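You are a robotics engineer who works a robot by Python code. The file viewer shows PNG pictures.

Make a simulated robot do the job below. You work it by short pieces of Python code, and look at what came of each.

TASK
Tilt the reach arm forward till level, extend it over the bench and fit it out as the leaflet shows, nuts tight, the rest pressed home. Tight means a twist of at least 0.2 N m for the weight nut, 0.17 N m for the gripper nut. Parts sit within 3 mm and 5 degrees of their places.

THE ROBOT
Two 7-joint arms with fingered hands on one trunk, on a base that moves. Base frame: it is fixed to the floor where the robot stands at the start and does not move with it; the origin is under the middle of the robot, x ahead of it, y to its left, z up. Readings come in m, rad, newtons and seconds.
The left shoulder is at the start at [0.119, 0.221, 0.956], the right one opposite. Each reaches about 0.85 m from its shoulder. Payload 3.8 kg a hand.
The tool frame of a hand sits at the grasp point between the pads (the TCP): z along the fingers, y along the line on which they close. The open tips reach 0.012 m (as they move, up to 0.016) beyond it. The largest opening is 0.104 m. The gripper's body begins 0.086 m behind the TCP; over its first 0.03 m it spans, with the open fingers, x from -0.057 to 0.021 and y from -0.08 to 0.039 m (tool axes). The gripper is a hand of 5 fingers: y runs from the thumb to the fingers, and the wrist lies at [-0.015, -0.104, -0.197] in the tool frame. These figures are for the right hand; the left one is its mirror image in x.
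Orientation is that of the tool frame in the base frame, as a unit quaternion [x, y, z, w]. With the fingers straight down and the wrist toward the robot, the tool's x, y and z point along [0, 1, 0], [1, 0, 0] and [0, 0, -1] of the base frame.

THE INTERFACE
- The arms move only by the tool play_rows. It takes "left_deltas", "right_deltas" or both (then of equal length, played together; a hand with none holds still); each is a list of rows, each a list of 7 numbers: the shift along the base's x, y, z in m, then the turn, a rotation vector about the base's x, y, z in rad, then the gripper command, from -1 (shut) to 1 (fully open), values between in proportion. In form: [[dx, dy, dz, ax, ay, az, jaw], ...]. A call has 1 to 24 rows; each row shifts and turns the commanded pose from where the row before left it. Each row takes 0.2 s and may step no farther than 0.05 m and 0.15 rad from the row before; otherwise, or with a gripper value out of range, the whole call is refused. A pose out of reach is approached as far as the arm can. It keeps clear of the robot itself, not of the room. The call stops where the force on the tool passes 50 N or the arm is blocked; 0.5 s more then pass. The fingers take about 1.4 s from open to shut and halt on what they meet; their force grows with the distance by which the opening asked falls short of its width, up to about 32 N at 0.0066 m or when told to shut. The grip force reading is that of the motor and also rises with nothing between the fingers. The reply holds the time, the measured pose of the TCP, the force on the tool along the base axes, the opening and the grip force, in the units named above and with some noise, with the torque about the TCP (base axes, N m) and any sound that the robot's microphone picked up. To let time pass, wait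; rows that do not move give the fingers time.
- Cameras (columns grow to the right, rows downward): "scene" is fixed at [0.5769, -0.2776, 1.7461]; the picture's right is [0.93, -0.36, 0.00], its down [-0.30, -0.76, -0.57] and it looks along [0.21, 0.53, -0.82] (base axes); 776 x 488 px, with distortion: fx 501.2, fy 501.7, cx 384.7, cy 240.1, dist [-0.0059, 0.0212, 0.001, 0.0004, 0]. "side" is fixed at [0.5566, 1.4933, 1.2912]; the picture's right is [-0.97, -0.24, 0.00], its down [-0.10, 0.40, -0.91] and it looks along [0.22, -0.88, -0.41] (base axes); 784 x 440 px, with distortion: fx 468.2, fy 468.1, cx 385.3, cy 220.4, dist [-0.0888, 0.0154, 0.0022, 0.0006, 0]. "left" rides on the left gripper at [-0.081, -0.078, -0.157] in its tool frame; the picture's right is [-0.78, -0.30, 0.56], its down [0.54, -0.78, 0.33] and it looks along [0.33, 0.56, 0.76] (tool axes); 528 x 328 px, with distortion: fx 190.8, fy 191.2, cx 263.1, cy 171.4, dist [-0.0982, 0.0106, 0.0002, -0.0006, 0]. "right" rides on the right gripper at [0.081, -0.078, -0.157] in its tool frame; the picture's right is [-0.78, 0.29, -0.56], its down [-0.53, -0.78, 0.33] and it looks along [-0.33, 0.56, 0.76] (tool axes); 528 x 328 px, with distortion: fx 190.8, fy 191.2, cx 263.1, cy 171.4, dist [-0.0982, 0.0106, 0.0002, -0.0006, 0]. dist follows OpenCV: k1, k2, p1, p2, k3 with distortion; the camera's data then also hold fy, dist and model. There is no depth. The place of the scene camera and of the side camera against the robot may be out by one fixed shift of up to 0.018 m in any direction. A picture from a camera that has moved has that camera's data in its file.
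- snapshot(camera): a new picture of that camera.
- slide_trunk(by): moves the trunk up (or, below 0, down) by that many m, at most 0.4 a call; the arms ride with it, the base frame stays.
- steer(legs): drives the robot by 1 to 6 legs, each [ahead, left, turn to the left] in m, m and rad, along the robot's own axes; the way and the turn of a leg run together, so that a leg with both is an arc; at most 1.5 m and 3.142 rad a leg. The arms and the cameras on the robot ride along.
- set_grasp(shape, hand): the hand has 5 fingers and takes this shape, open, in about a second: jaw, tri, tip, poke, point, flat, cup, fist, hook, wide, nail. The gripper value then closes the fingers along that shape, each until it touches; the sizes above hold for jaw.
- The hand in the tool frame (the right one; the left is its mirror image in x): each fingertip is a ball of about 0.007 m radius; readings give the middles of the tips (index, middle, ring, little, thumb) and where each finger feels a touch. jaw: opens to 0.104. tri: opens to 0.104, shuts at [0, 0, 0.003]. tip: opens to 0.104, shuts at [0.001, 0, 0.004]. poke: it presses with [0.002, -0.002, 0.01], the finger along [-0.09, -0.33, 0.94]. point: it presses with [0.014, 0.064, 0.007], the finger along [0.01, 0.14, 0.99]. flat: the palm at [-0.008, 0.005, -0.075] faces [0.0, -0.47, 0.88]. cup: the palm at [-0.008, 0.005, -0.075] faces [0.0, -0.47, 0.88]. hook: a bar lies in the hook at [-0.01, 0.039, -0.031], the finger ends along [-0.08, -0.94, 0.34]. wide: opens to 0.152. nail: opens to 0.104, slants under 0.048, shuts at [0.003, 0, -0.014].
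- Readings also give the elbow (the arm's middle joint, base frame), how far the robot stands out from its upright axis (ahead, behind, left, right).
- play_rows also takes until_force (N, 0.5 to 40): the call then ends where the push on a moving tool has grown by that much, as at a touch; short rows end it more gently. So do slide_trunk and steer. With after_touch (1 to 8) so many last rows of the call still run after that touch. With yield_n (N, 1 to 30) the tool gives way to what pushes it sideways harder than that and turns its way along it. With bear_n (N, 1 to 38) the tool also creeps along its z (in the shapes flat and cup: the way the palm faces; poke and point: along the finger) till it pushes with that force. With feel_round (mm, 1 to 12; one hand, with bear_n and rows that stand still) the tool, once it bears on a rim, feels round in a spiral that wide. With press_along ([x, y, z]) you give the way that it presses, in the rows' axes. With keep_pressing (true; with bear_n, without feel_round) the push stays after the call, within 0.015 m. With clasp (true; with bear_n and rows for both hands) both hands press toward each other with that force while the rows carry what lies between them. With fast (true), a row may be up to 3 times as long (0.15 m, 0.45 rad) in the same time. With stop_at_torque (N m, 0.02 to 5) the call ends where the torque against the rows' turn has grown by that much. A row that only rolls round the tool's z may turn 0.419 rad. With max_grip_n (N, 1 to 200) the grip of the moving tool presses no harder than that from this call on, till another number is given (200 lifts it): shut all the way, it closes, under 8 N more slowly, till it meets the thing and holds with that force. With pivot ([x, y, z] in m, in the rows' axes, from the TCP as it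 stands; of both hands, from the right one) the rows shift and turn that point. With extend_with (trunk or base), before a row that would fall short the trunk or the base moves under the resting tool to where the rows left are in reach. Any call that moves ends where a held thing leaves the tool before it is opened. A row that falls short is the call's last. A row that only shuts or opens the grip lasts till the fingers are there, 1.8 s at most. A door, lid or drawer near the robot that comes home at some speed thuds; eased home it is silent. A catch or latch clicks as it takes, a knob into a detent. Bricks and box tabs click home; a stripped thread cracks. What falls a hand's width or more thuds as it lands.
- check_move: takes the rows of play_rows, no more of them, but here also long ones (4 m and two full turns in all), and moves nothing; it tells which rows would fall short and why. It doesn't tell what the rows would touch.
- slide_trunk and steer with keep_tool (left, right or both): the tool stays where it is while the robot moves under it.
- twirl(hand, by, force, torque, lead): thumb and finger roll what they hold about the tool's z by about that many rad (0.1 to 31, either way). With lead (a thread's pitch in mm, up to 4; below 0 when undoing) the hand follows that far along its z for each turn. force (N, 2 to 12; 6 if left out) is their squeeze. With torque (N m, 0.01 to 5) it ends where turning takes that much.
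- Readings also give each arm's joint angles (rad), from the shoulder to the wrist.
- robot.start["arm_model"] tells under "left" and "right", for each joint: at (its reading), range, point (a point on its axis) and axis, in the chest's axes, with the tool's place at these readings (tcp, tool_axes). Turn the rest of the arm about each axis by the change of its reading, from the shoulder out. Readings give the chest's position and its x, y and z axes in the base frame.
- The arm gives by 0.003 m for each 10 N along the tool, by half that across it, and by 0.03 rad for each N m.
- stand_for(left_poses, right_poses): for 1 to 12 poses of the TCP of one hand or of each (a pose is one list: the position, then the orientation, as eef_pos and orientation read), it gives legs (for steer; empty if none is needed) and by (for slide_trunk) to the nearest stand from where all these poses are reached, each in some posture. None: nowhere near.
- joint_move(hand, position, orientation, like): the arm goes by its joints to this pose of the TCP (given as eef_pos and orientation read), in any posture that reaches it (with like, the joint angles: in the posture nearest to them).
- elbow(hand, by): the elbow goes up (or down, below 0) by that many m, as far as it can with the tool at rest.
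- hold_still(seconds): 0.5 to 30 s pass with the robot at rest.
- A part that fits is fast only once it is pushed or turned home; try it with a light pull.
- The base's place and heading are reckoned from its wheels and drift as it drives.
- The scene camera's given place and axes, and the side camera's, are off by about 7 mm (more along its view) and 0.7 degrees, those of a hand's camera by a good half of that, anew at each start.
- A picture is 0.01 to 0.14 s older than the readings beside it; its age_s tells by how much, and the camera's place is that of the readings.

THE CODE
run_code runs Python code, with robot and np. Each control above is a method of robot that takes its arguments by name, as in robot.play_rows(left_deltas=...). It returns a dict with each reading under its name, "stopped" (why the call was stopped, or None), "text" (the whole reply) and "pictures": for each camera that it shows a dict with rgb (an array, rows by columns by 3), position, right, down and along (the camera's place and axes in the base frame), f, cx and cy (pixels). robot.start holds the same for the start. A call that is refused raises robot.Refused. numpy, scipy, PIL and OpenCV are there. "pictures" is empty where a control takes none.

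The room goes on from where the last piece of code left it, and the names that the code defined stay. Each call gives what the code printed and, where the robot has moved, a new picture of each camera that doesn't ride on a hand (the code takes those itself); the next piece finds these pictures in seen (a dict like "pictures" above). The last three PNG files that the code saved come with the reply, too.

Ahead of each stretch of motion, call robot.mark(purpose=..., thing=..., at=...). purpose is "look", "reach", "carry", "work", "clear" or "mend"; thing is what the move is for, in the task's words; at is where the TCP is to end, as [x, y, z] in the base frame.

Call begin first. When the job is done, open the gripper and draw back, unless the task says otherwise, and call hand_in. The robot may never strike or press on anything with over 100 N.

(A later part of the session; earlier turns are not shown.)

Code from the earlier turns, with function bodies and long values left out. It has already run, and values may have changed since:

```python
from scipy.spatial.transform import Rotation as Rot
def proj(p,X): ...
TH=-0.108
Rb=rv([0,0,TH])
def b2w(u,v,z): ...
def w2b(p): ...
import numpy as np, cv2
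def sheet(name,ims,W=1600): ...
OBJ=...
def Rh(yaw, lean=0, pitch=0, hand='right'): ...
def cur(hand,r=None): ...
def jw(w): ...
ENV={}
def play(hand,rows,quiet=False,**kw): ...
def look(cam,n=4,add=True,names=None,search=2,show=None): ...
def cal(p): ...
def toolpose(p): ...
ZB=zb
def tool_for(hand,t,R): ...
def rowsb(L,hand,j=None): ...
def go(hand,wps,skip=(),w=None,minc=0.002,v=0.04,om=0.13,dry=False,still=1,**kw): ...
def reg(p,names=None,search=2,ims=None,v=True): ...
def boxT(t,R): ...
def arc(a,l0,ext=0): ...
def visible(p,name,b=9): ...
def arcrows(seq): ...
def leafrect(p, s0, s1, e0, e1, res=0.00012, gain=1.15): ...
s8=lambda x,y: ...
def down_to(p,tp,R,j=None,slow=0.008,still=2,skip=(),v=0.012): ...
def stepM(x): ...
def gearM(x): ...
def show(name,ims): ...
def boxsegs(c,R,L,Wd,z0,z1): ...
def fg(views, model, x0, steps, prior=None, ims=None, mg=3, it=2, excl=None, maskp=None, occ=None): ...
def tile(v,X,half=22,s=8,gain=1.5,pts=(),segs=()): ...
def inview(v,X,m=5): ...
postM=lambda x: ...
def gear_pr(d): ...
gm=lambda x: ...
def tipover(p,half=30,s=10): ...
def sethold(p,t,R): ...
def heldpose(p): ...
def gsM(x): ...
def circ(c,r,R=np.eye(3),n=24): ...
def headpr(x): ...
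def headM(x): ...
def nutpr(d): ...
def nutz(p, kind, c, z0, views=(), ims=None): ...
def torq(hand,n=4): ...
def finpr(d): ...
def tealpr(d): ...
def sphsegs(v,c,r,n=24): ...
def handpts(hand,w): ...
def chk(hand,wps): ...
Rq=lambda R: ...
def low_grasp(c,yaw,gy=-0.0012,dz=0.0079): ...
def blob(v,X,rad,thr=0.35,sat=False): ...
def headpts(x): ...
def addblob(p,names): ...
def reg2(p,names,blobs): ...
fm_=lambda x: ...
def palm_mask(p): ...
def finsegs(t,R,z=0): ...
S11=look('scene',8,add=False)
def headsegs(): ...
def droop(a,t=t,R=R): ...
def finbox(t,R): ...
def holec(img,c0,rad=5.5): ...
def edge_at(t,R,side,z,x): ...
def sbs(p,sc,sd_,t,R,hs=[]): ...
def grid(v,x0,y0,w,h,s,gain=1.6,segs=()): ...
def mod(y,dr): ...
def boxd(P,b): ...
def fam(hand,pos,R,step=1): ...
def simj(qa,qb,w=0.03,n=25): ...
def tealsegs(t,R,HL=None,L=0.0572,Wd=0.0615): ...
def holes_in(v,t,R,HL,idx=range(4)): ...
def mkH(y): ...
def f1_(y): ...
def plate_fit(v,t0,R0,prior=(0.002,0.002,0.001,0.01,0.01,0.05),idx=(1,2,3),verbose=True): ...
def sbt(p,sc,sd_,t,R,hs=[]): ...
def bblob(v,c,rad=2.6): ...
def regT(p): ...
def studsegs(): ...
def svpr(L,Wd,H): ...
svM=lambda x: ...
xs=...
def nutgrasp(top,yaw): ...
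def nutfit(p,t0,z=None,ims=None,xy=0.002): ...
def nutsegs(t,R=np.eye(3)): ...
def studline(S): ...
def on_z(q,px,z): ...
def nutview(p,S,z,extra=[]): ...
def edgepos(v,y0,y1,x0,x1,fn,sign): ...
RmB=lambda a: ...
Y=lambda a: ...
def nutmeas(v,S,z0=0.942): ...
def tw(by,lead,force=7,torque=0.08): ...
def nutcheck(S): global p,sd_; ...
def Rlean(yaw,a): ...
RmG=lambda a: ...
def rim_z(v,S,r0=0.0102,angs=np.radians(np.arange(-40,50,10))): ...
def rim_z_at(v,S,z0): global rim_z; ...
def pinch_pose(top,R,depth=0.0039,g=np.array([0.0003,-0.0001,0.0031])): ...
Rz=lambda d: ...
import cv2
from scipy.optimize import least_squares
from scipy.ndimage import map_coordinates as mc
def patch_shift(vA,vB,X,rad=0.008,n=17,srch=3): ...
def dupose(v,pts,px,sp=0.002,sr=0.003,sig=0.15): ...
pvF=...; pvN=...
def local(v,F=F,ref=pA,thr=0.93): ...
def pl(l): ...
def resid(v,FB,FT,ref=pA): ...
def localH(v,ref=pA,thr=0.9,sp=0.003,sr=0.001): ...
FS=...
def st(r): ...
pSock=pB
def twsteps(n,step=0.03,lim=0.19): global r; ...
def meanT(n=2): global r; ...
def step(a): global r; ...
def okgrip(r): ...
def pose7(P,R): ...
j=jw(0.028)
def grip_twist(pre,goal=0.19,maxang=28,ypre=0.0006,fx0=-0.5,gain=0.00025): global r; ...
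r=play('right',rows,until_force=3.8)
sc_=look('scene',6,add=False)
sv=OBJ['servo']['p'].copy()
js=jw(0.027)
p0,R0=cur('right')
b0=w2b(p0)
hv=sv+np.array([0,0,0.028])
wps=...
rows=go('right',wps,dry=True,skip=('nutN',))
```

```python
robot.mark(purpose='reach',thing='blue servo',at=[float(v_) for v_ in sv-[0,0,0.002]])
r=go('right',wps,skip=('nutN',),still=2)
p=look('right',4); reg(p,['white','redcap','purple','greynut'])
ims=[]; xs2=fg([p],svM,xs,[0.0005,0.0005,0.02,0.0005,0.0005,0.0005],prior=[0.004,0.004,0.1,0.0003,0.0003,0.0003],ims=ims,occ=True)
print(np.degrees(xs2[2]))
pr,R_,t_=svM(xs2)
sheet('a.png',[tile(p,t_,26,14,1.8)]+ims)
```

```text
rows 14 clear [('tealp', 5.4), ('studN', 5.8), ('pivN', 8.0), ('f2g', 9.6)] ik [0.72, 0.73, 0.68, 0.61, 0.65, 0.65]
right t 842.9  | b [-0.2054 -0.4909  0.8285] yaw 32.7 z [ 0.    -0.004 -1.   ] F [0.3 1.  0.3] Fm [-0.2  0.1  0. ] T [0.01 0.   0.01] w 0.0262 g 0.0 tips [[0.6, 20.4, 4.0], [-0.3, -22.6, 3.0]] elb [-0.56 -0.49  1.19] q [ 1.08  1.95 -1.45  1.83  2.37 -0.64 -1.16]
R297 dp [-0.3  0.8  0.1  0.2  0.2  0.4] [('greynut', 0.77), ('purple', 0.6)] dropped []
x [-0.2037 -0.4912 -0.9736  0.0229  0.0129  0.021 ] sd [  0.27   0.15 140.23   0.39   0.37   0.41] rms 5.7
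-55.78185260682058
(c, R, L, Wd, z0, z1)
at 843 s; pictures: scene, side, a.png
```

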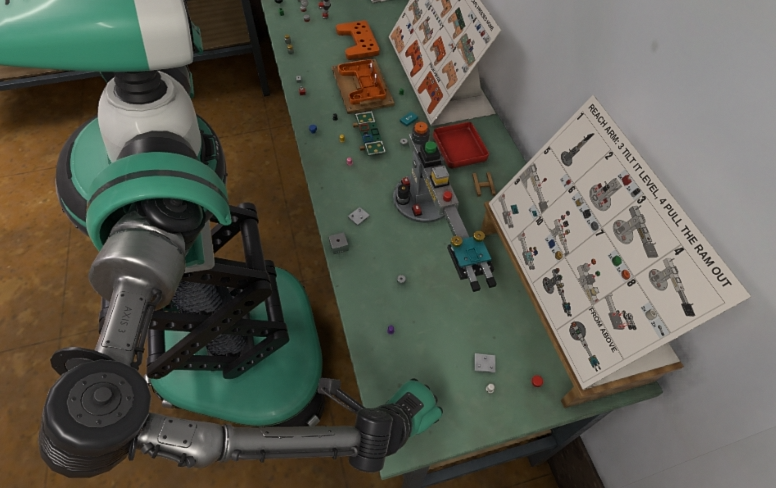

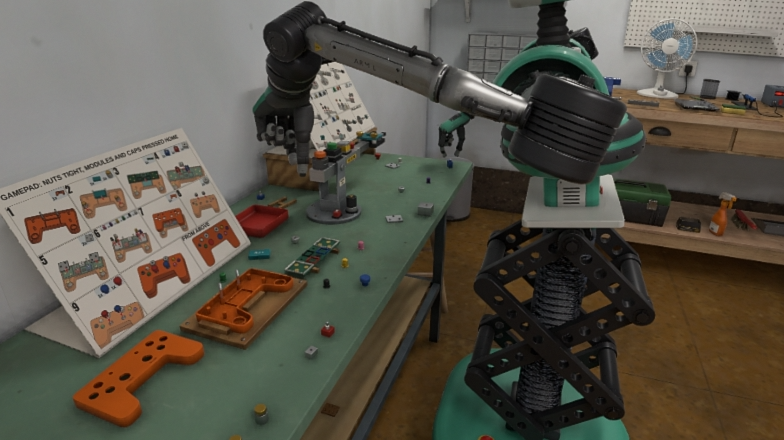

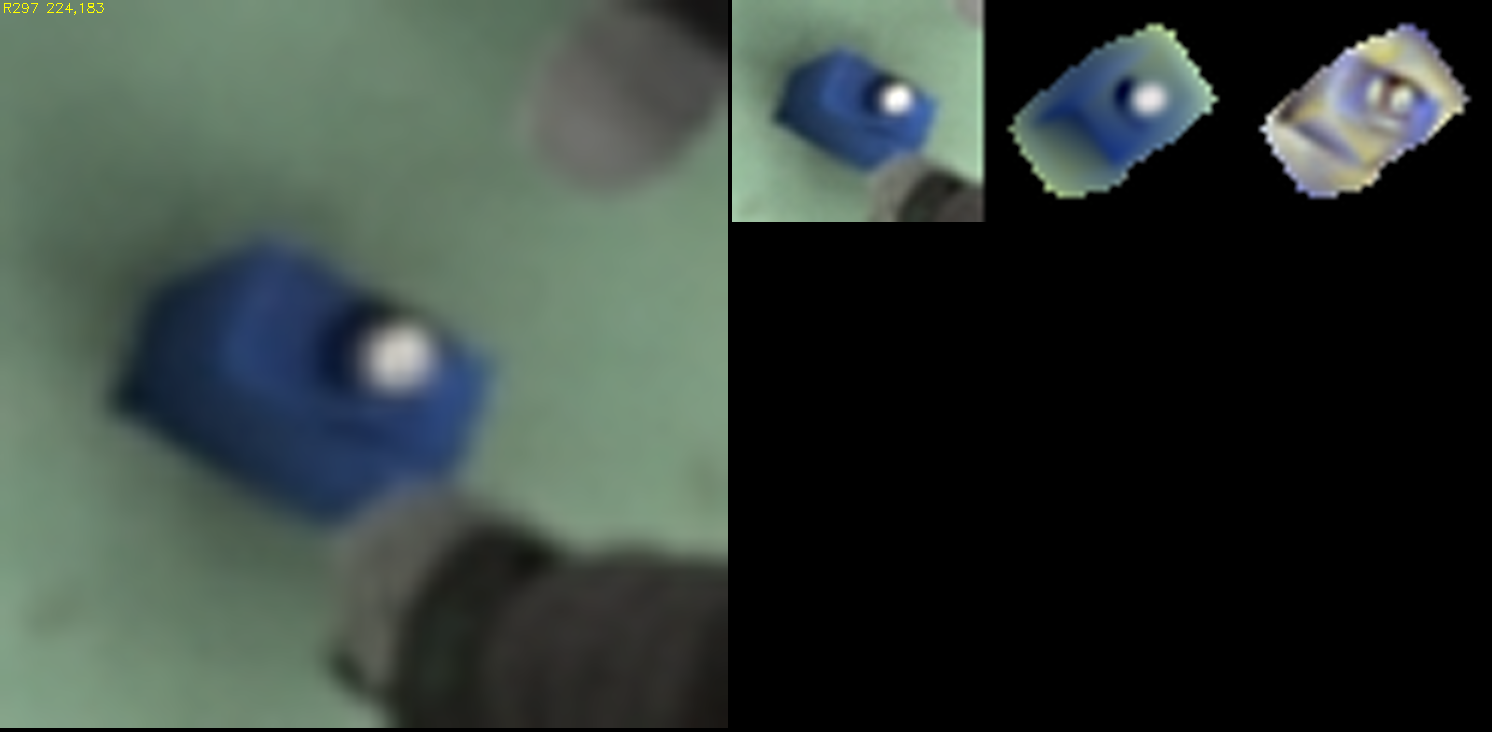

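```python
Rz=lambda a: Rot.from_euler('z',a).as_matrix()
ims=[]; xs2=fg([p],svM,xs,[0.0005,0.0005,0.02,0.0005,0.0005,0.0005],prior=[0.004,0.004,0.1,0.001,0.001,0.001],ims=ims,occ=True)
print(np.degrees(xs2[2]))
pr,R_,t_=svM(xs2)
sheet('a.png',[tile(p,t_,26,14,1.8,segs=boxsegs(t_,R_,xs2[3],xs2[4],-xs2[5],0))]+ims)
print(np.round(w2b(toolpose(p)[0]),4))
```

```text
x [-0.2048 -0.4908 -1.0008  0.0223  0.0118  0.0225] sd [ 0.26  0.11 17.89  0.36  0.34  0.45] rms 3.5
-57.34350491297703
[-0.2043 -0.493   0.8283]
at 843 s; pictures: a.png
```

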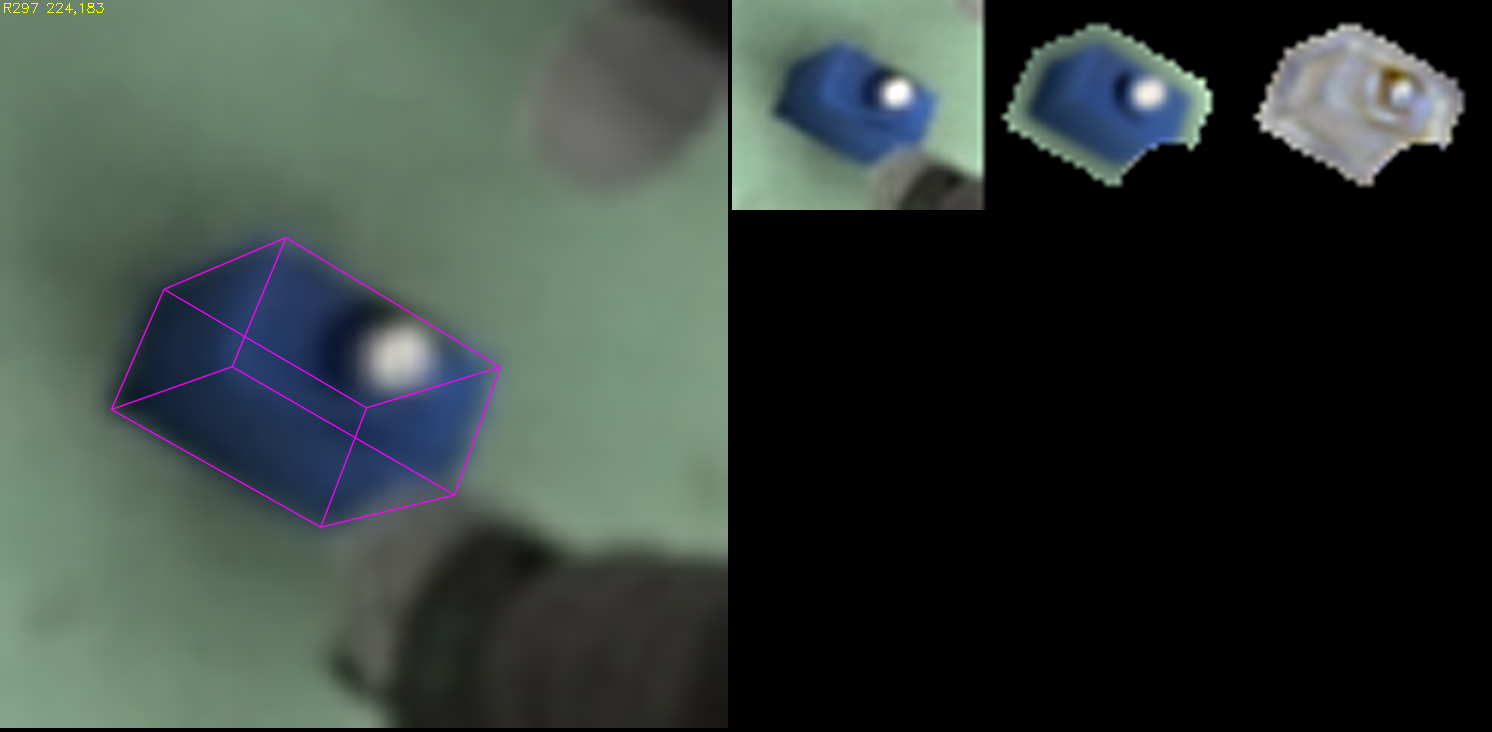

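```python
yawS=np.degrees(xs2[2])+90
Rg=Rh(yawS); tp=t_-Rg@np.array([0.0005,0.0002,-0.0025])
r=down_to(p,tp,Rg,j=jw(0.024),still=1,skip=('bench',))
pG=look('right',4,add=False)
x3=fg([pG],svM,xs2,[0.0005,0.0005,0.02,0.0005,0.0005,0.0005],prior=[0.004,0.004,0.1,0.0002,0.0002,0.0002],occ=True)
pr,R3,t3=svM(x3); tt,RR=toolpose(pG); print('servo top in tool',np.round(RR.T@(t3-tt)*1e3,1),np.round(np.degrees(Rot.from_matrix(RR.T@R3).as_euler('xyz')),1))
sheet('a.png',[tile(pG,t3,28,13,1.8,segs=boxsegs(t3,R3,x3[3],x3[4],-x3[5],0))])
```

```text
rows 5 clear [('servo', -1.8), ('white', 133.4), ('purple', 143.3), ('f2arm', 195.6)] ik [0.65, 0.68, 0.69]
right t 844.3  | b [-0.2072 -0.4909  0.7999] yaw 32.7 z [-0.001  0.003 -1.   ] F [ 0.6 -0.6 -0.1]  T [-0.01 -0.02 -0.01] w 0.0243 g 0.1 tips [[0.2, 18.6, 3.3], [0.2, -20.2, 3.3]] elb [-0.56 -0.5   1.18] q [ 1.1   1.9  -1.53  1.8   2.41 -0.6  -1.24]
x [-0.2056 -0.4908 -1.0001  0.0222  0.0118  0.0225] sd [ 0.15  0.09 20.02  0.14  0.14  0.15] rms 3.0
servo top in tool [ 1.3  1.5 -3.1] [ 179.9    0.2 -180. ]
at 844 s; pictures: scene, side, a.png
```

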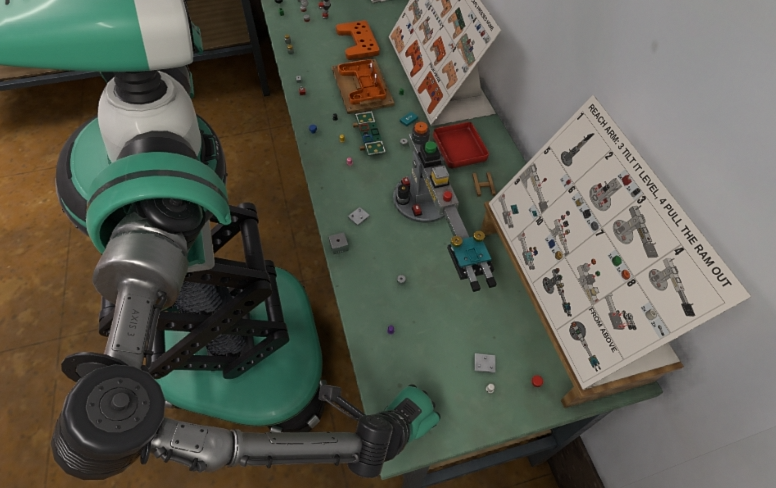

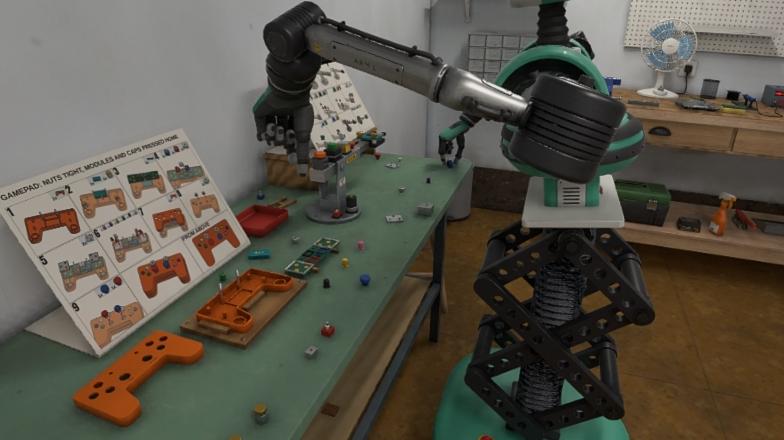

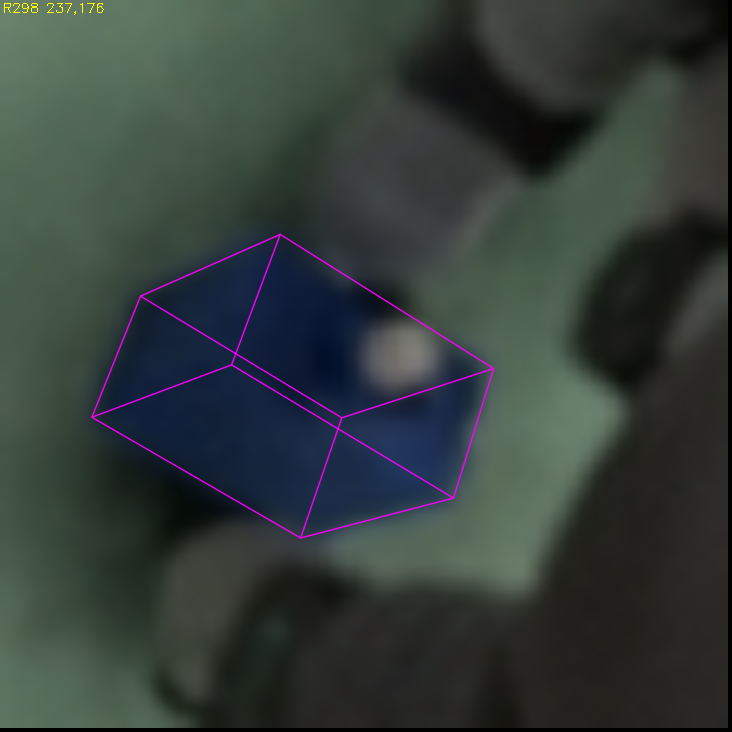

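```python
R0_=cur('right')[1]; d=R0_@np.array([0.0008,0.0017,0.0])
rows=[[float(d[0]),float(d[1]),0,0,0,0,jw(0.020)]]+[[0,0,0,0,0,0,jw(w_)] for w_ in(0.0160,0.0120,0.008)]+[[0,0,0,0,0,0,-1]]*2
r=play('right',rows,max_grip_n=27)
pG=look('right',6,add=False)
def svM6(x): return (svpr(0.0223,0.0118,0.0225),Rot.from_rotvec(Rb@np.array([x[3],x[4],0])).as_matrix()@Rz(TH+x[2]),b2w(x[0],x[1],x[5]))
ims=[]
x4=fg([pG],svM6,[x3[0],x3[1],x3[2],0,0,ZB+0.0225],[0.0005,0.0005,0.02,0.02,0.02,0.0005],prior=[0.004,0.004,0.1,0.01,0.01,0.0003],occ=True,ims=ims)
pr,R4,t4=svM6(x4); tt,RR=toolpose(pG); print('servo top in tool',np.round(RR.T@(t4-tt)*1e3,1),np.round(np.degrees(Rot.from_matrix(RR.T@R4).as_euler('xyz')),1))
sheet('a.png',[tile(pG,t4,28,13,2.4,segs=boxsegs(t4,R4,0.0223,0.0118,-0.0225,0))]+ims)
```

```text
right t 846.1  | b [-0.2059 -0.4895  0.8013] yaw 32.7 z [-0.001  0.003 -1.   ] F [0.8 0.2 0.9] Fm [0.  0.2 0. ] T [-0.01 -0.02 -0.02] w 0.0141 g 27.5 tips [[1.1, 12.5, 3.0], [-0.1, -9.1, 0.9]] elb [-0.56 -0.5   1.17] q [ 1.09  1.9  -1.52  1.8   2.4  -0.59 -1.23]
   > right_touch: [[0.0006, 0.0077, 0.002], -, -, -, [-0.0001, -0.0051, 0.0014]]
x [-0.2054 -0.4898 -1.0136 -0.0002 -0.0098  0.8027] sd [ 0.41  0.32 39.39 12.37 13.23  0.4 ] rms 5.5
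servo top in tool [-0.  -1.5 -1.5] [-179.6    0.6 -179.3]
at 846 s; pictures: scene, side, a.png
```

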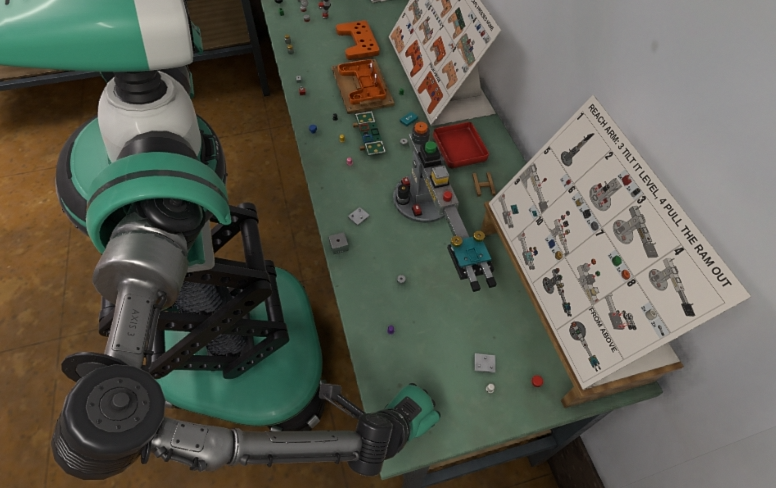

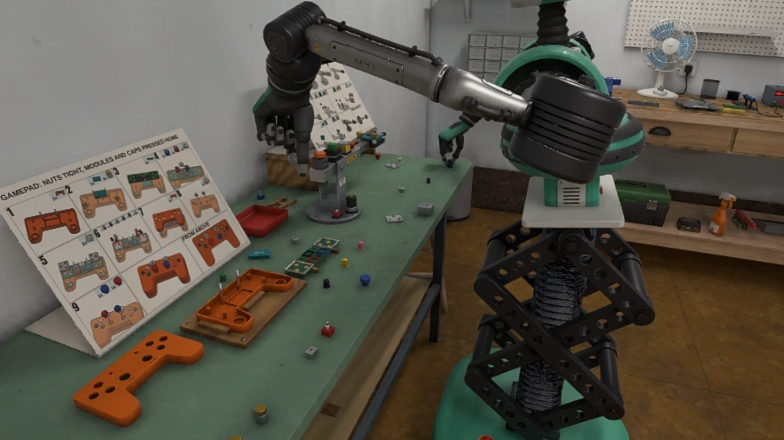

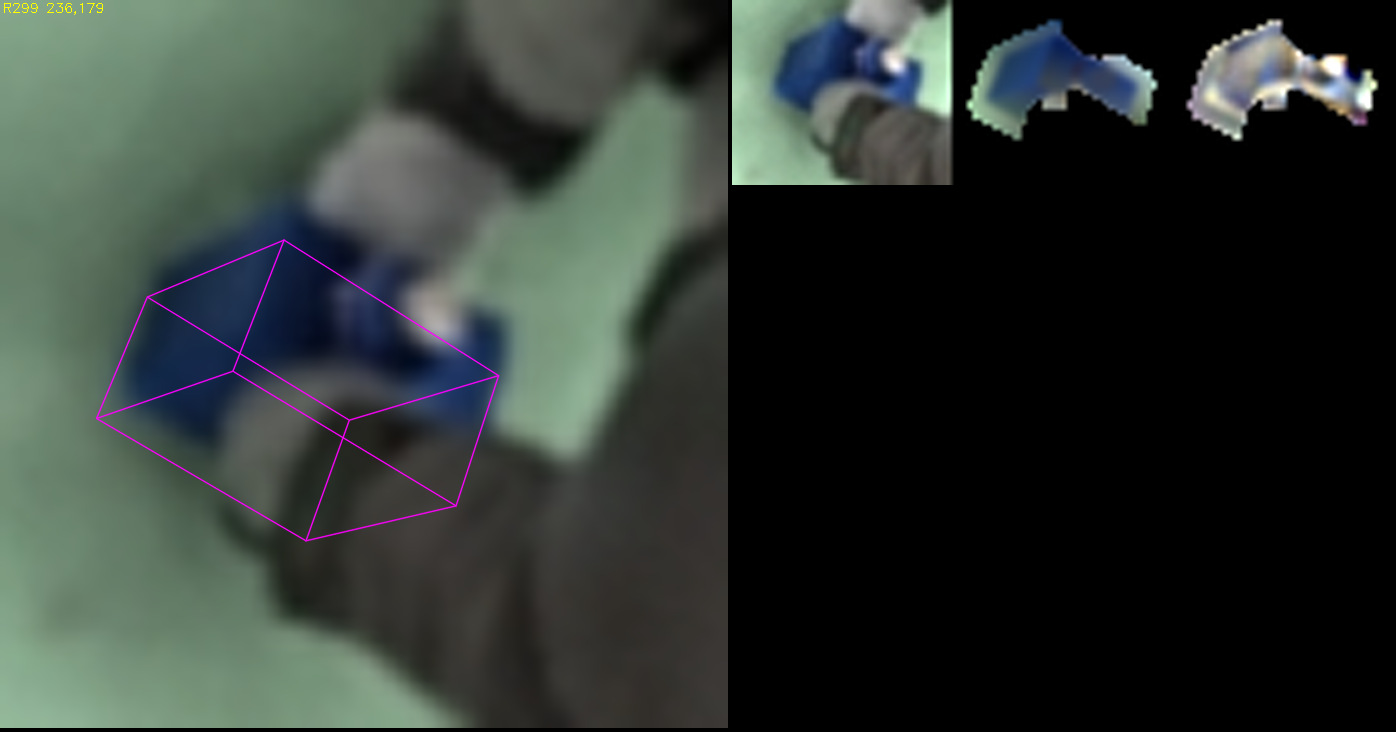

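```python
L_,W_,H_=0.0223,0.0118,0.0225
q=cal(pG); tt,RR=toolpose(pG)
# which model corner is which, from the previous overlay
C={(sx,sy,sz):proj(q,t4+R4@np.array([sx*L_/2,sy*W_/2,-H_*sz])) for sx in(-1,1) for sy in(-1,1) for sz in(0,1)}
for k,v_ in C.items(): print(k,np.round((v_+0.5-[236,179])*13))
sheet('a.png',[grid(pG,240,188,42,32,24,2.6,())])
```

```text
(-1, -1, 0) [233. 371.]
(-1, -1, 1) [ 97. 419.]
(-1, 1, 0) [284. 240.]
(-1, 1, 1) [147. 297.]
(1, -1, 0) [456. 506.]
(1, -1, 1) [306. 541.]
(1, 1, 0) [499. 376.]
(1, 1, 1) [349. 420.]
at 846 s; pictures: a.png
```

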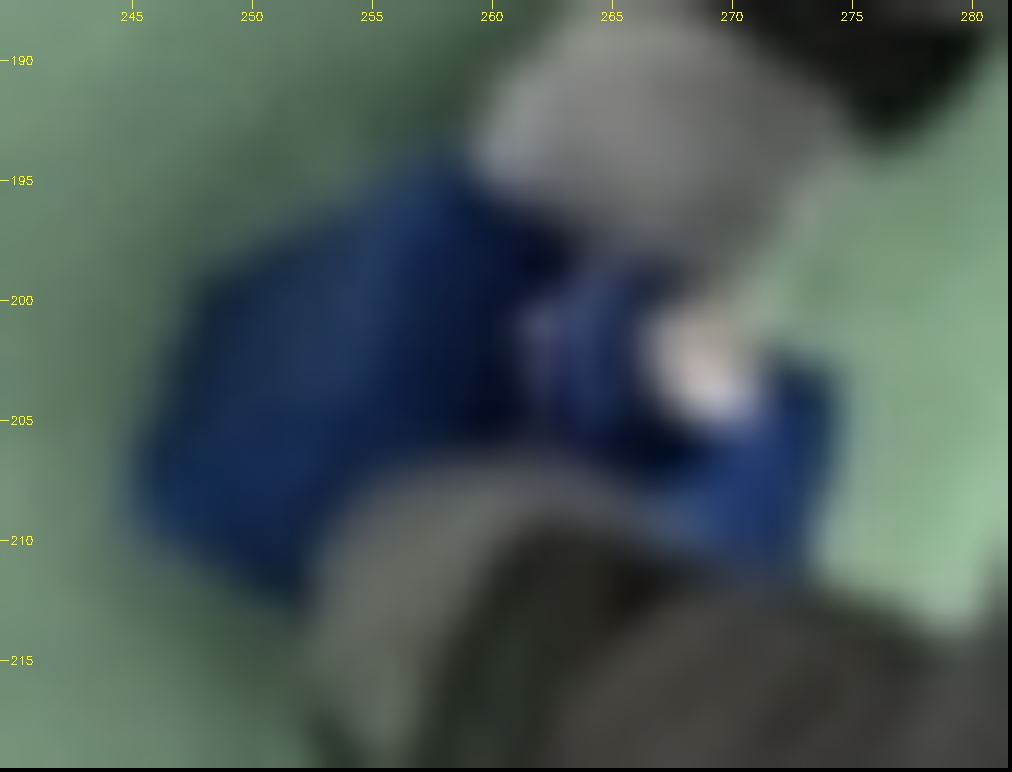

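```python
PM_=np.array([[-L_/2,W_/2,0],[-L_/2,W_/2,-H_],[-L_/2,-W_/2,-H_],[L_/2,W_/2,0],[0,0,0.0060]]); px=np.array([(258.0,193.4),(247.8,199.0),(244.8,209.3),(274.7,203.3),(269.0,202.5)])
def f(x):
    pr,R,t=svM6(x); return np.r_[(np.array([proj(q,t+R@m) for m in PM_])-px).ravel()/0.4,(x[5]-0.8035)/0.0015,x[3]/0.1,x[4]/0.1]
s=least_squares(f,x4,x_scale=[1e-3,1e-3,.03,.03,.03,1e-3]); x5=s.x; print(np.round(x5,4),np.round(f(x5)[:10]*0.4,2))
ims=[]
x6=fg([pG],svM6,x5,[0.0005,0.0005,0.02,0.02,0.02,0.0005],prior=[0.002,0.002,0.05,0.05,0.05,0.001],occ=True,ims=ims)
for x_ in(x5,x6):
    pr,R4,t4=svM6(x_); print('servo top in tool',np.round(RR.T@(t4-tt)*1e3,1),'bottom',np.round(RR.T@(t4-R4[:,2]*H_-tt)*1e3,1),np.round(np.degrees(Rot.from_matrix(RR.T@R4@np.diag([-1,1,-1])).as_rotvec()),1))
sheet('a.png',[tile(pG,t4,28,13,2.4,segs=boxsegs(t4,R4,0.0223,0.0118,-0.0225,0))]+ims)
```

```text
[-0.2021 -0.4876 -0.9505 -0.035   0.0115  0.8036] [ 0.18  0.52 -0.11  0.34 -0.22 -0.48  0.4  -0.13 -0.25 -0.25]
x [-0.2011 -0.4879 -0.9388  0.0059  0.1003  0.8031] sd [ 0.48  0.14 19.17 12.28 15.48  0.66] rms 3.6
servo top in tool [ 0.1  2.5 -2.3] bottom [-0.5  1.8 20.2] [ 1.8 -1.5 -2.9]
servo top in tool [-0.7  3.1 -1.9] bottom [ 0.5  1.3 20.5] [ 4.6  3.3 -3.5]
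at 846 s; pictures: a.png
```

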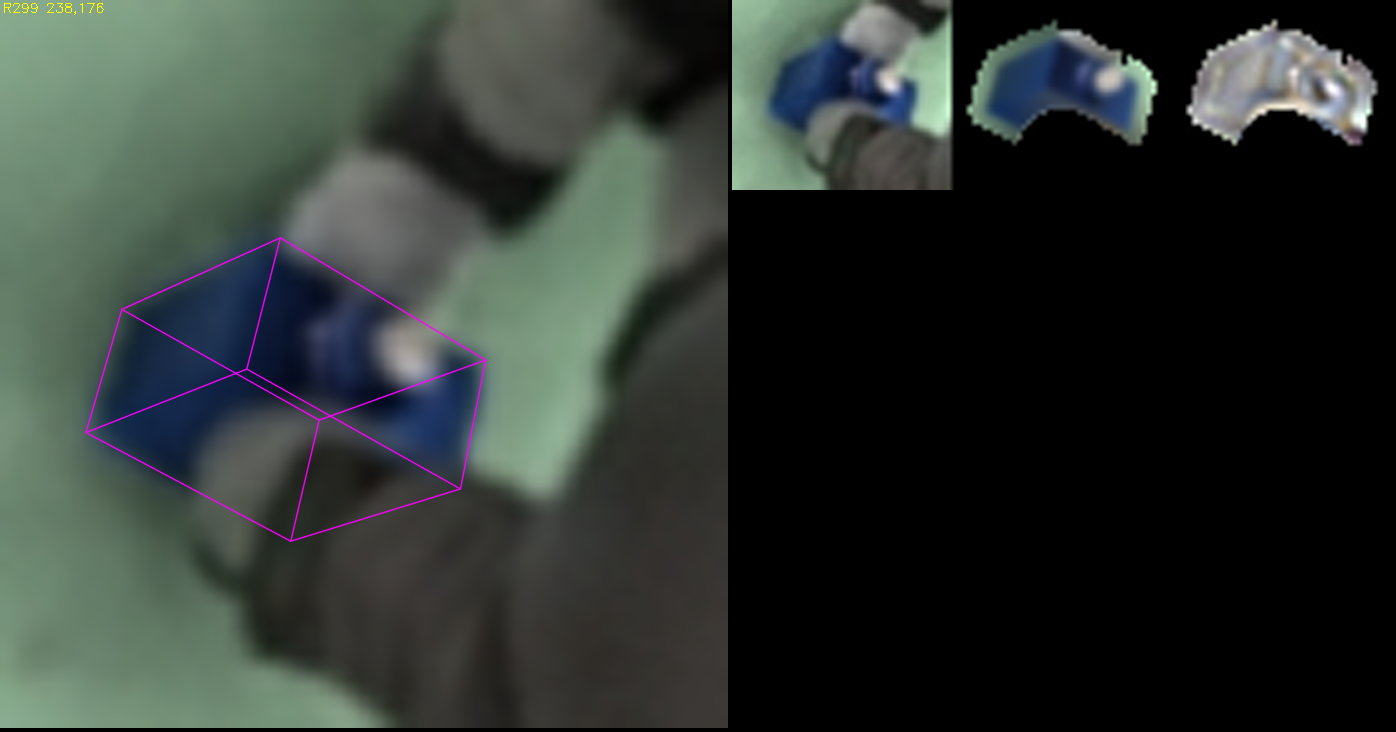

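```python
xh=0.5*(np.array(x5)+np.array(x6)); pr,R4,t4=svM6(xh); sethold(pG,t4,R4); OBJ['servo']['gone']=True
def rect(v,c,z,half=0.024,s=15000,gain=2.0,dx=np.zeros(3),segs=()):
    q=cal(v); n=int(2*half*s); g=np.linspace(-half,half,n); m=49; gg=np.linspace(-half,half,m)
    U=np.array([[proj(q,np.r_[(c+Rb@np.array([-a,-b,0]))[:2],z]-dx) for b in gg] for a in gg])
    mx=cv2.resize(U[...,0].astype(np.float32),(n,n)) ; my=cv2.resize(U[...,1].astype(np.float32),(n,n))
    ii=np.linspace(0,m-1,n); I,J=np.meshgrid(ii,ii,indexing='ij'); mx=mc(U[...,0],[I,J],order=1).astype(np.float32); my=mc(U[...,1],[I,J],order=1).astype(np.float32)
    im=cv2.remap(np.asarray(v['rgb'],np.float32),mx,my,cv2.INTER_LANCZOS4); im=np.clip((im-im[n//3:2*n//3,n//3:2*n//3].mean())*gain+120,0,255).astype(np.uint8).copy()
    P=lambda a,b:(int(round((half-b)*s)),int(round((half-a)*s)))
    for (a,b),(a2,b2) in segs: cv2.line(im,P(a,b),P(a2,b2),(255,0,255),1)
    return im
cS=b2w(-0.0042,-0.2671,0.927)
def rs(w,l,a0_=0,b0_=0): 
    c=[(a0_-w/2,b0_-l/2),(a0_+w/2,b0_-l/2),(a0_+w/2,b0_+l/2),(a0_-w/2,b0_+l/2)]; return [(c[i],c[(i+1)%4]) for i in range(4)]
def cr(a,b,r_=0.001): return [((a-r_,b),(a+r_,b)),((a,b-r_),(a,b+r_))]
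hs=sum([cr(*(w2b(h)-w2b(cS))[:2]) for h in(pvN,pvF)],[])
from PIL import Image
A_=[rect(pSock,cS,0.927,segs=hs+rs(0.0125,0.023),gain=3),rect(pSock,cS,0.930,segs=rs(0.0125,0.023),gain=3)]
Image.fromarray(np.hstack(A_)).save('a.png')
pSc=look('scene',12,add=False)
B_=[rect(pSc,cS,0.927,segs=hs+rs(0.0125,0.023),gain=3),rect(pSc,cS,0.930,segs=rs(0.0125,0.023),gain=3)]
Image.fromarray(np.hstack(B_)).save('b.png')
```

```text
in tool [-0.0003  0.0028 -0.0021]
at 846 s; pictures: a.png, b.png
```

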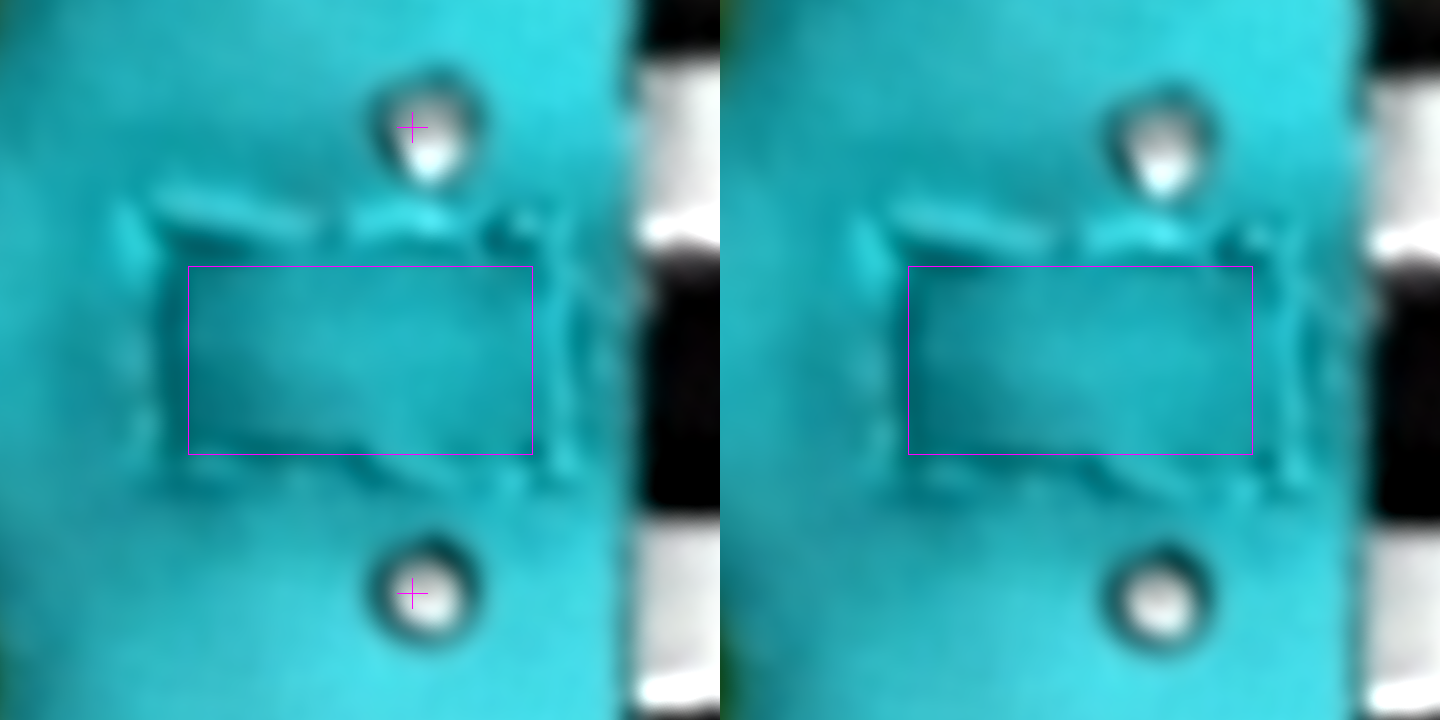

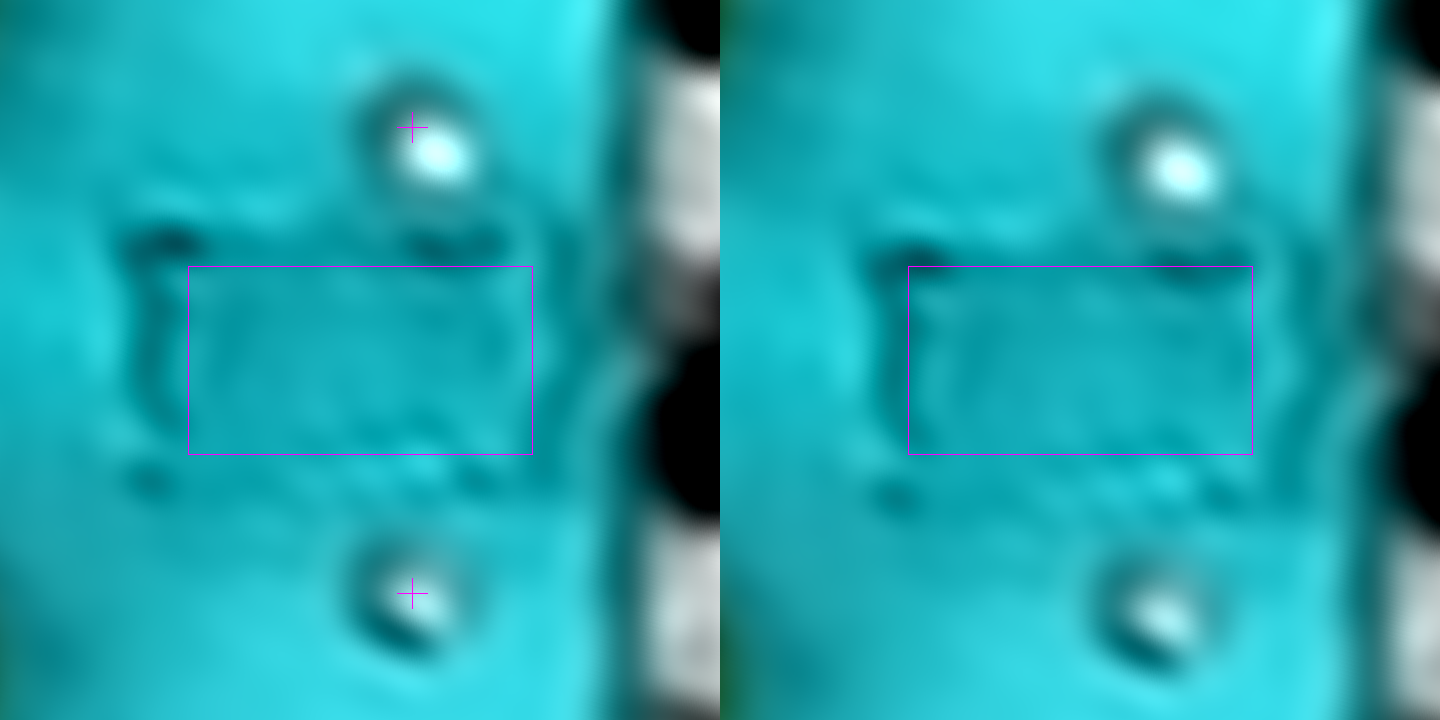

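```python
cS=b2w(-0.0042,-0.2665,0.927); RS=Rz(TH-np.pi/2)
hov=cS+np.array([0,0,H_+0.014]); tp,Rp=tool_for('right',hov,RS); print(np.round(w2b(tp),4),np.round(Rp[:,2]@Rb,3),np.round(np.degrees(np.arctan2(*(Rp[:,1]@Rb)[1::-1])),1))
p0,R0=cur('right')
wps=[(p0+[0,0,0.025],R0,None,0.012),(b2w(-0.16,-0.44,0.92),Rh(24),None),(b2w(-0.07,-0.34,0.985),Rh(8),None),(tp+[0,0,0.018],Rp,None),(tp,Rp,None,0.012)]
rows=go('right',wps,dry=True); print(len(rows))
```

```text
[-0.0069 -0.2661  0.9613] [ 0.055 -0.017 -0.998] -3.2
rows 15 clear [('bench', 13.7), ('nutN', 17.8), ('ssk', 20.1), ('nutF', 20.6)] ik [0.68, 0.61, 0.46, 0.45, 0.53, 0.53]
check: every row is in reach
right fingertips at the last pose, as now bent (base frame): [[0.943, 0.141, 0.958], [0.924, 0.136, 1.017], [0.917, 0.12, 1.024], [0.915, 0.11, 1.029], [0.923, 0.144, 0.959]]
16
at 846 s; pictures: scene, side
```

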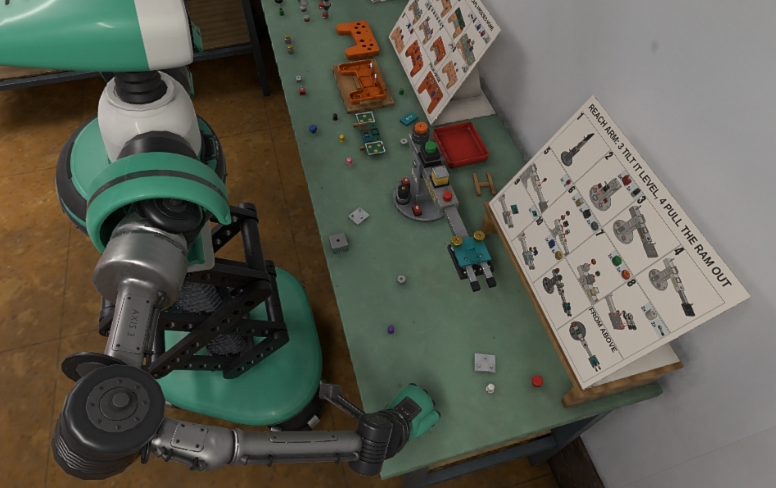

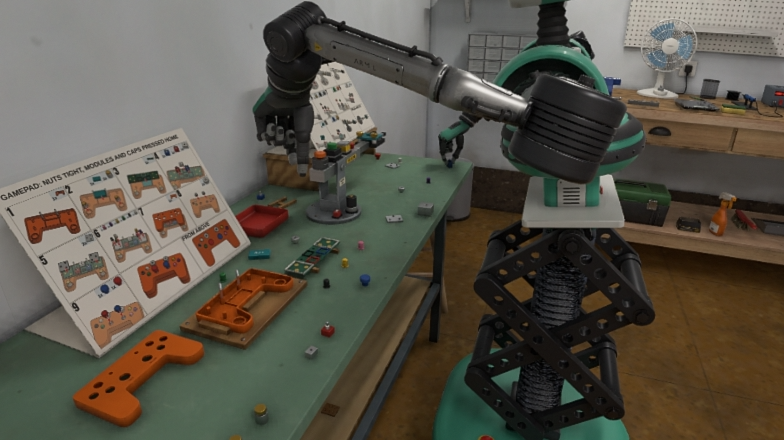

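```python
robot.mark(purpose='carry',thing='blue servo',at=[float(v_) for v_ in tp-[0,0,0.014]])
r=go('right',wps,still=2)
pB=look('right',6,add=False); sd_=look('side',8,add=False); pSc=look('scene',8,add=False)
x,qq=localH(pB)
t_h,R_h=heldpose(pB); print('servo top',np.round(w2b(t_h+x[:3]),4),'bottom',np.round(w2b(t_h-R_h[:,2]*H_+x[:3]),4),'socket',np.round(w2b(cS),4))
sheet('a.png',[tile(pB,t_h-[0,0,0.012],32,11.5,2.0,segs=boxsegs(t_h,R_h,L_,W_,-H_,0)+boxsegs(cS-x[:3],RS,0.025,0.0137,0,0.003)),tile(pB,t_h-[0,0,0.012],32,11.5,2.0)])
sheet('b.png',[tile(sd_,t_h,14,24,1.4,segs=boxsegs(t_h,R_h,L_,W_,-H_,0)),tile(pSc,t_h,20,17,1.6,segs=boxsegs(t_h,R_h,L_,W_,-H_,0))])
```

```text
rows 15 clear [('bench', 13.7), ('nutN', 17.8), ('ssk', 20.1), ('nutF', 20.6)] ik [0.68, 0.61, 0.46, 0.45, 0.53, 0.53]
right t 849.6  | b [-0.0068 -0.2665  0.96  ] yaw -3.4 z [ 0.061 -0.02  -0.998] F [-0.2  0.5  0.4] Fm [ 0.2  0.3 -0.1] T [-0.    0.02 -0.01] w 0.014 g 26.8 tips [[1.1, 12.5, 3.0], [-0.1, -9.1, 0.9]] elb [-0.37 -0.45  1.03] q [ 0.91  1.03 -0.56  1.99  0.82 -1.44  0.71]
   > right_touch: [[0.0007, 0.0082, 0.0017], -, -, -, [0.001, -0.0049, 0.0017]]
[('pivN', np.float64(0.94)), ('headcorner', np.float64(0.95)), ('headcorner2', np.float64(0.99))] [ 0.83 -0.14 -1.52] [ 0.   0.3 -1.5] rms 0.7
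tool in head frame [-0.0042 -0.2664  0.9595] picture reading [-0.005  -0.2663  0.9611] move reading [-0.0068 -0.2665  0.96  ]
servo top [-0.0015 -0.2668  0.9618] bottom [-0.0014 -0.2669  0.9393] socket [-0.0042 -0.2665  0.927 ]
at 850 s; pictures: scene, side, a.png, b.png
```

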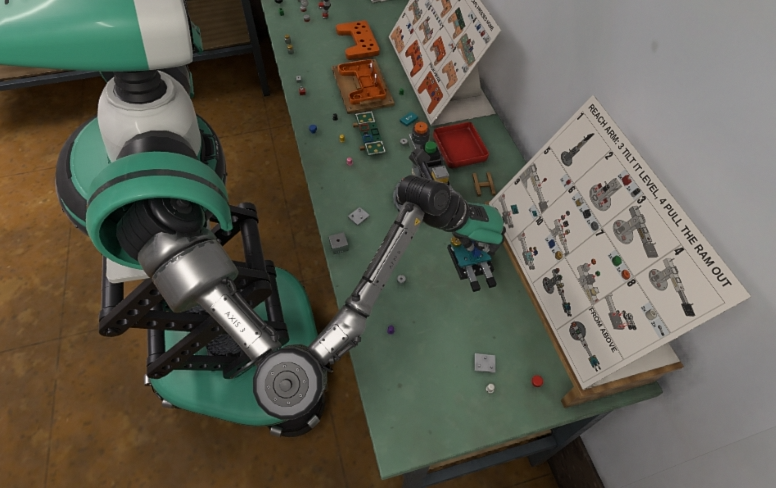

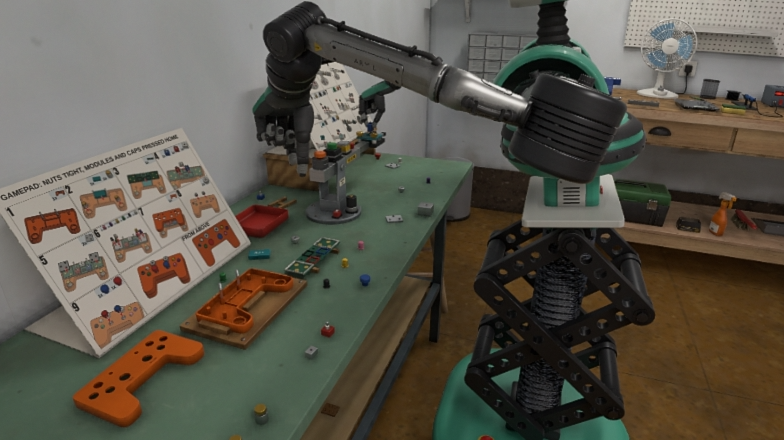

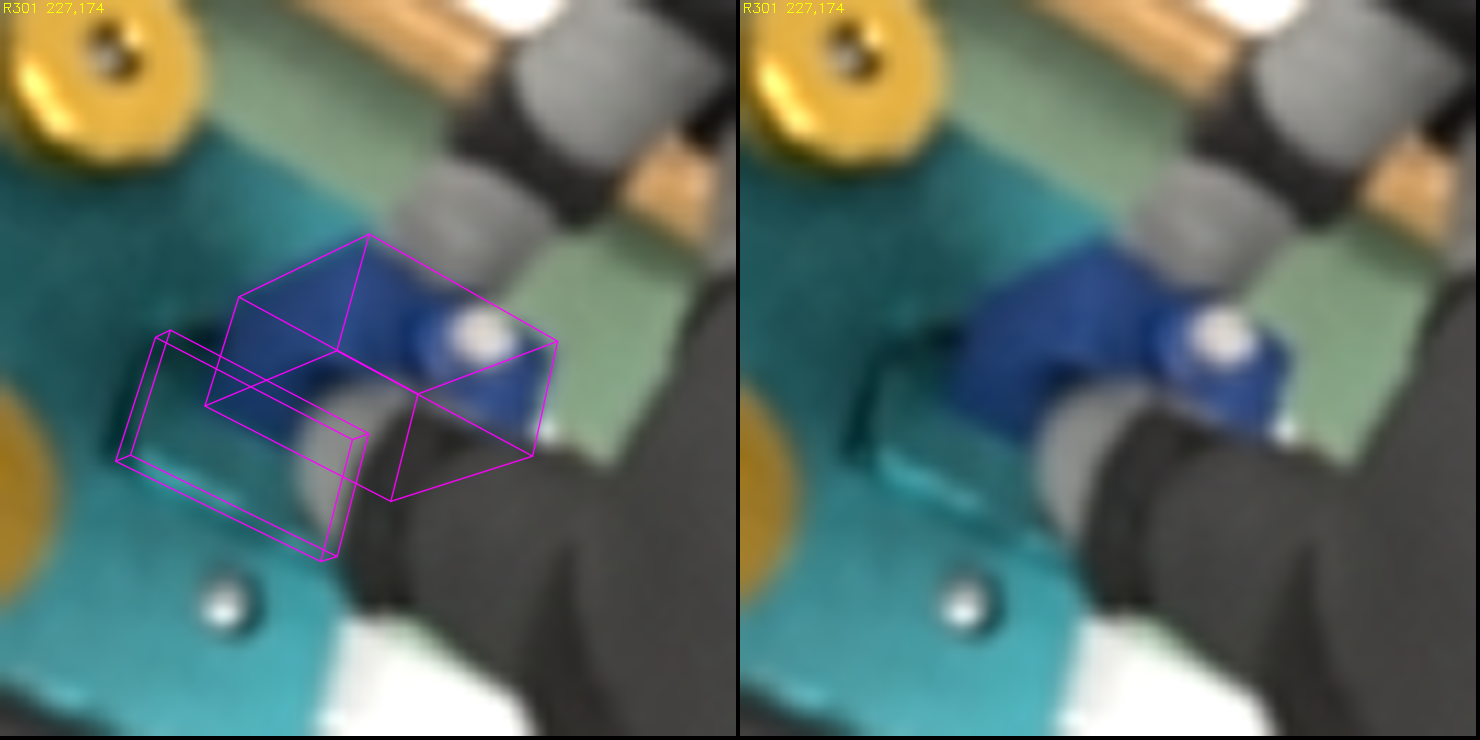

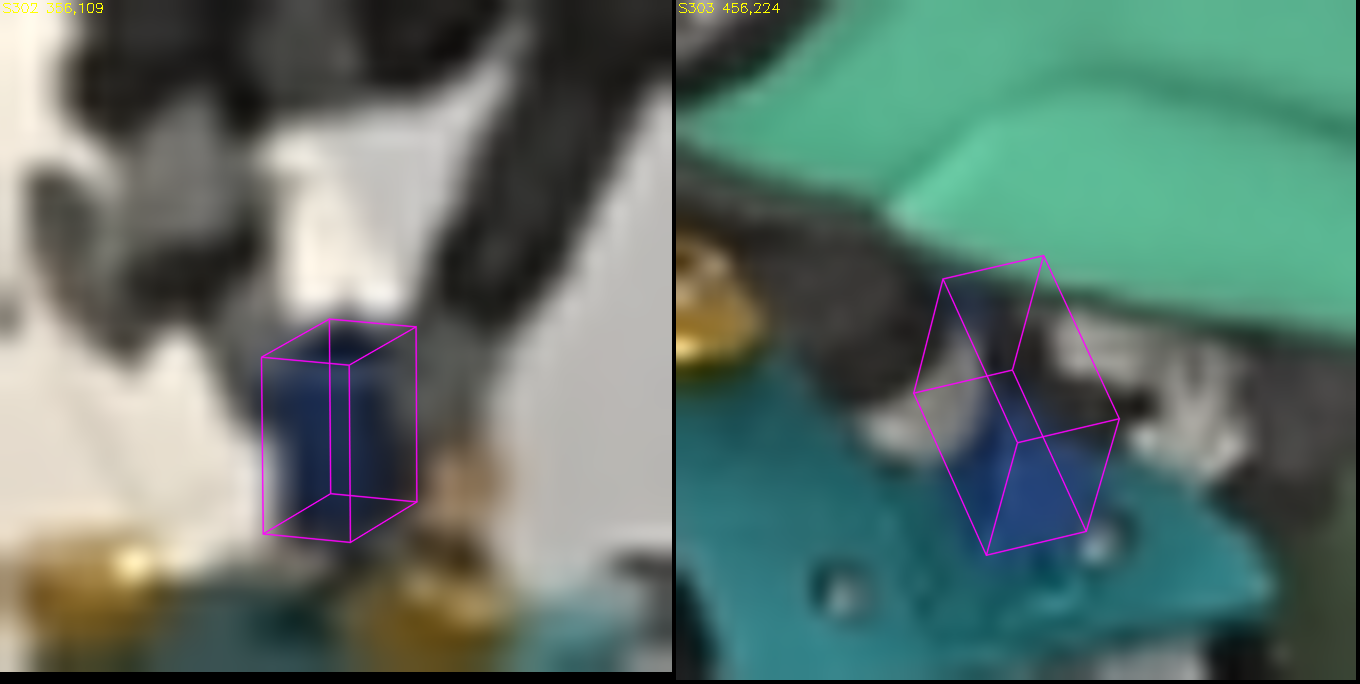

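```python
HF={'nutF':b2w(0.0187,-0.2352,0.9412),'nutN':b2w(-0.0272,-0.2352,0.9412),'pivN':b2w(-0.0197,-0.2710,0.927)}
ims=[]
for k,X in HF.items():
    u=proj(cal(pB),X); print(k,np.round(u,1)); ims.append(grid(pB,int(u[0])-14,int(u[1])-14,29,29,17,1.6,()))
sheet('a.png',ims)
sheet('b.png',[grid(pB,232,188,48,42,22,2.2,())])
```

```text
nutF [236.2 179.6]
nutN [222.5 217.4]
pivN [246.5 226.3]
at 850 s; pictures: a.png, b.png
```

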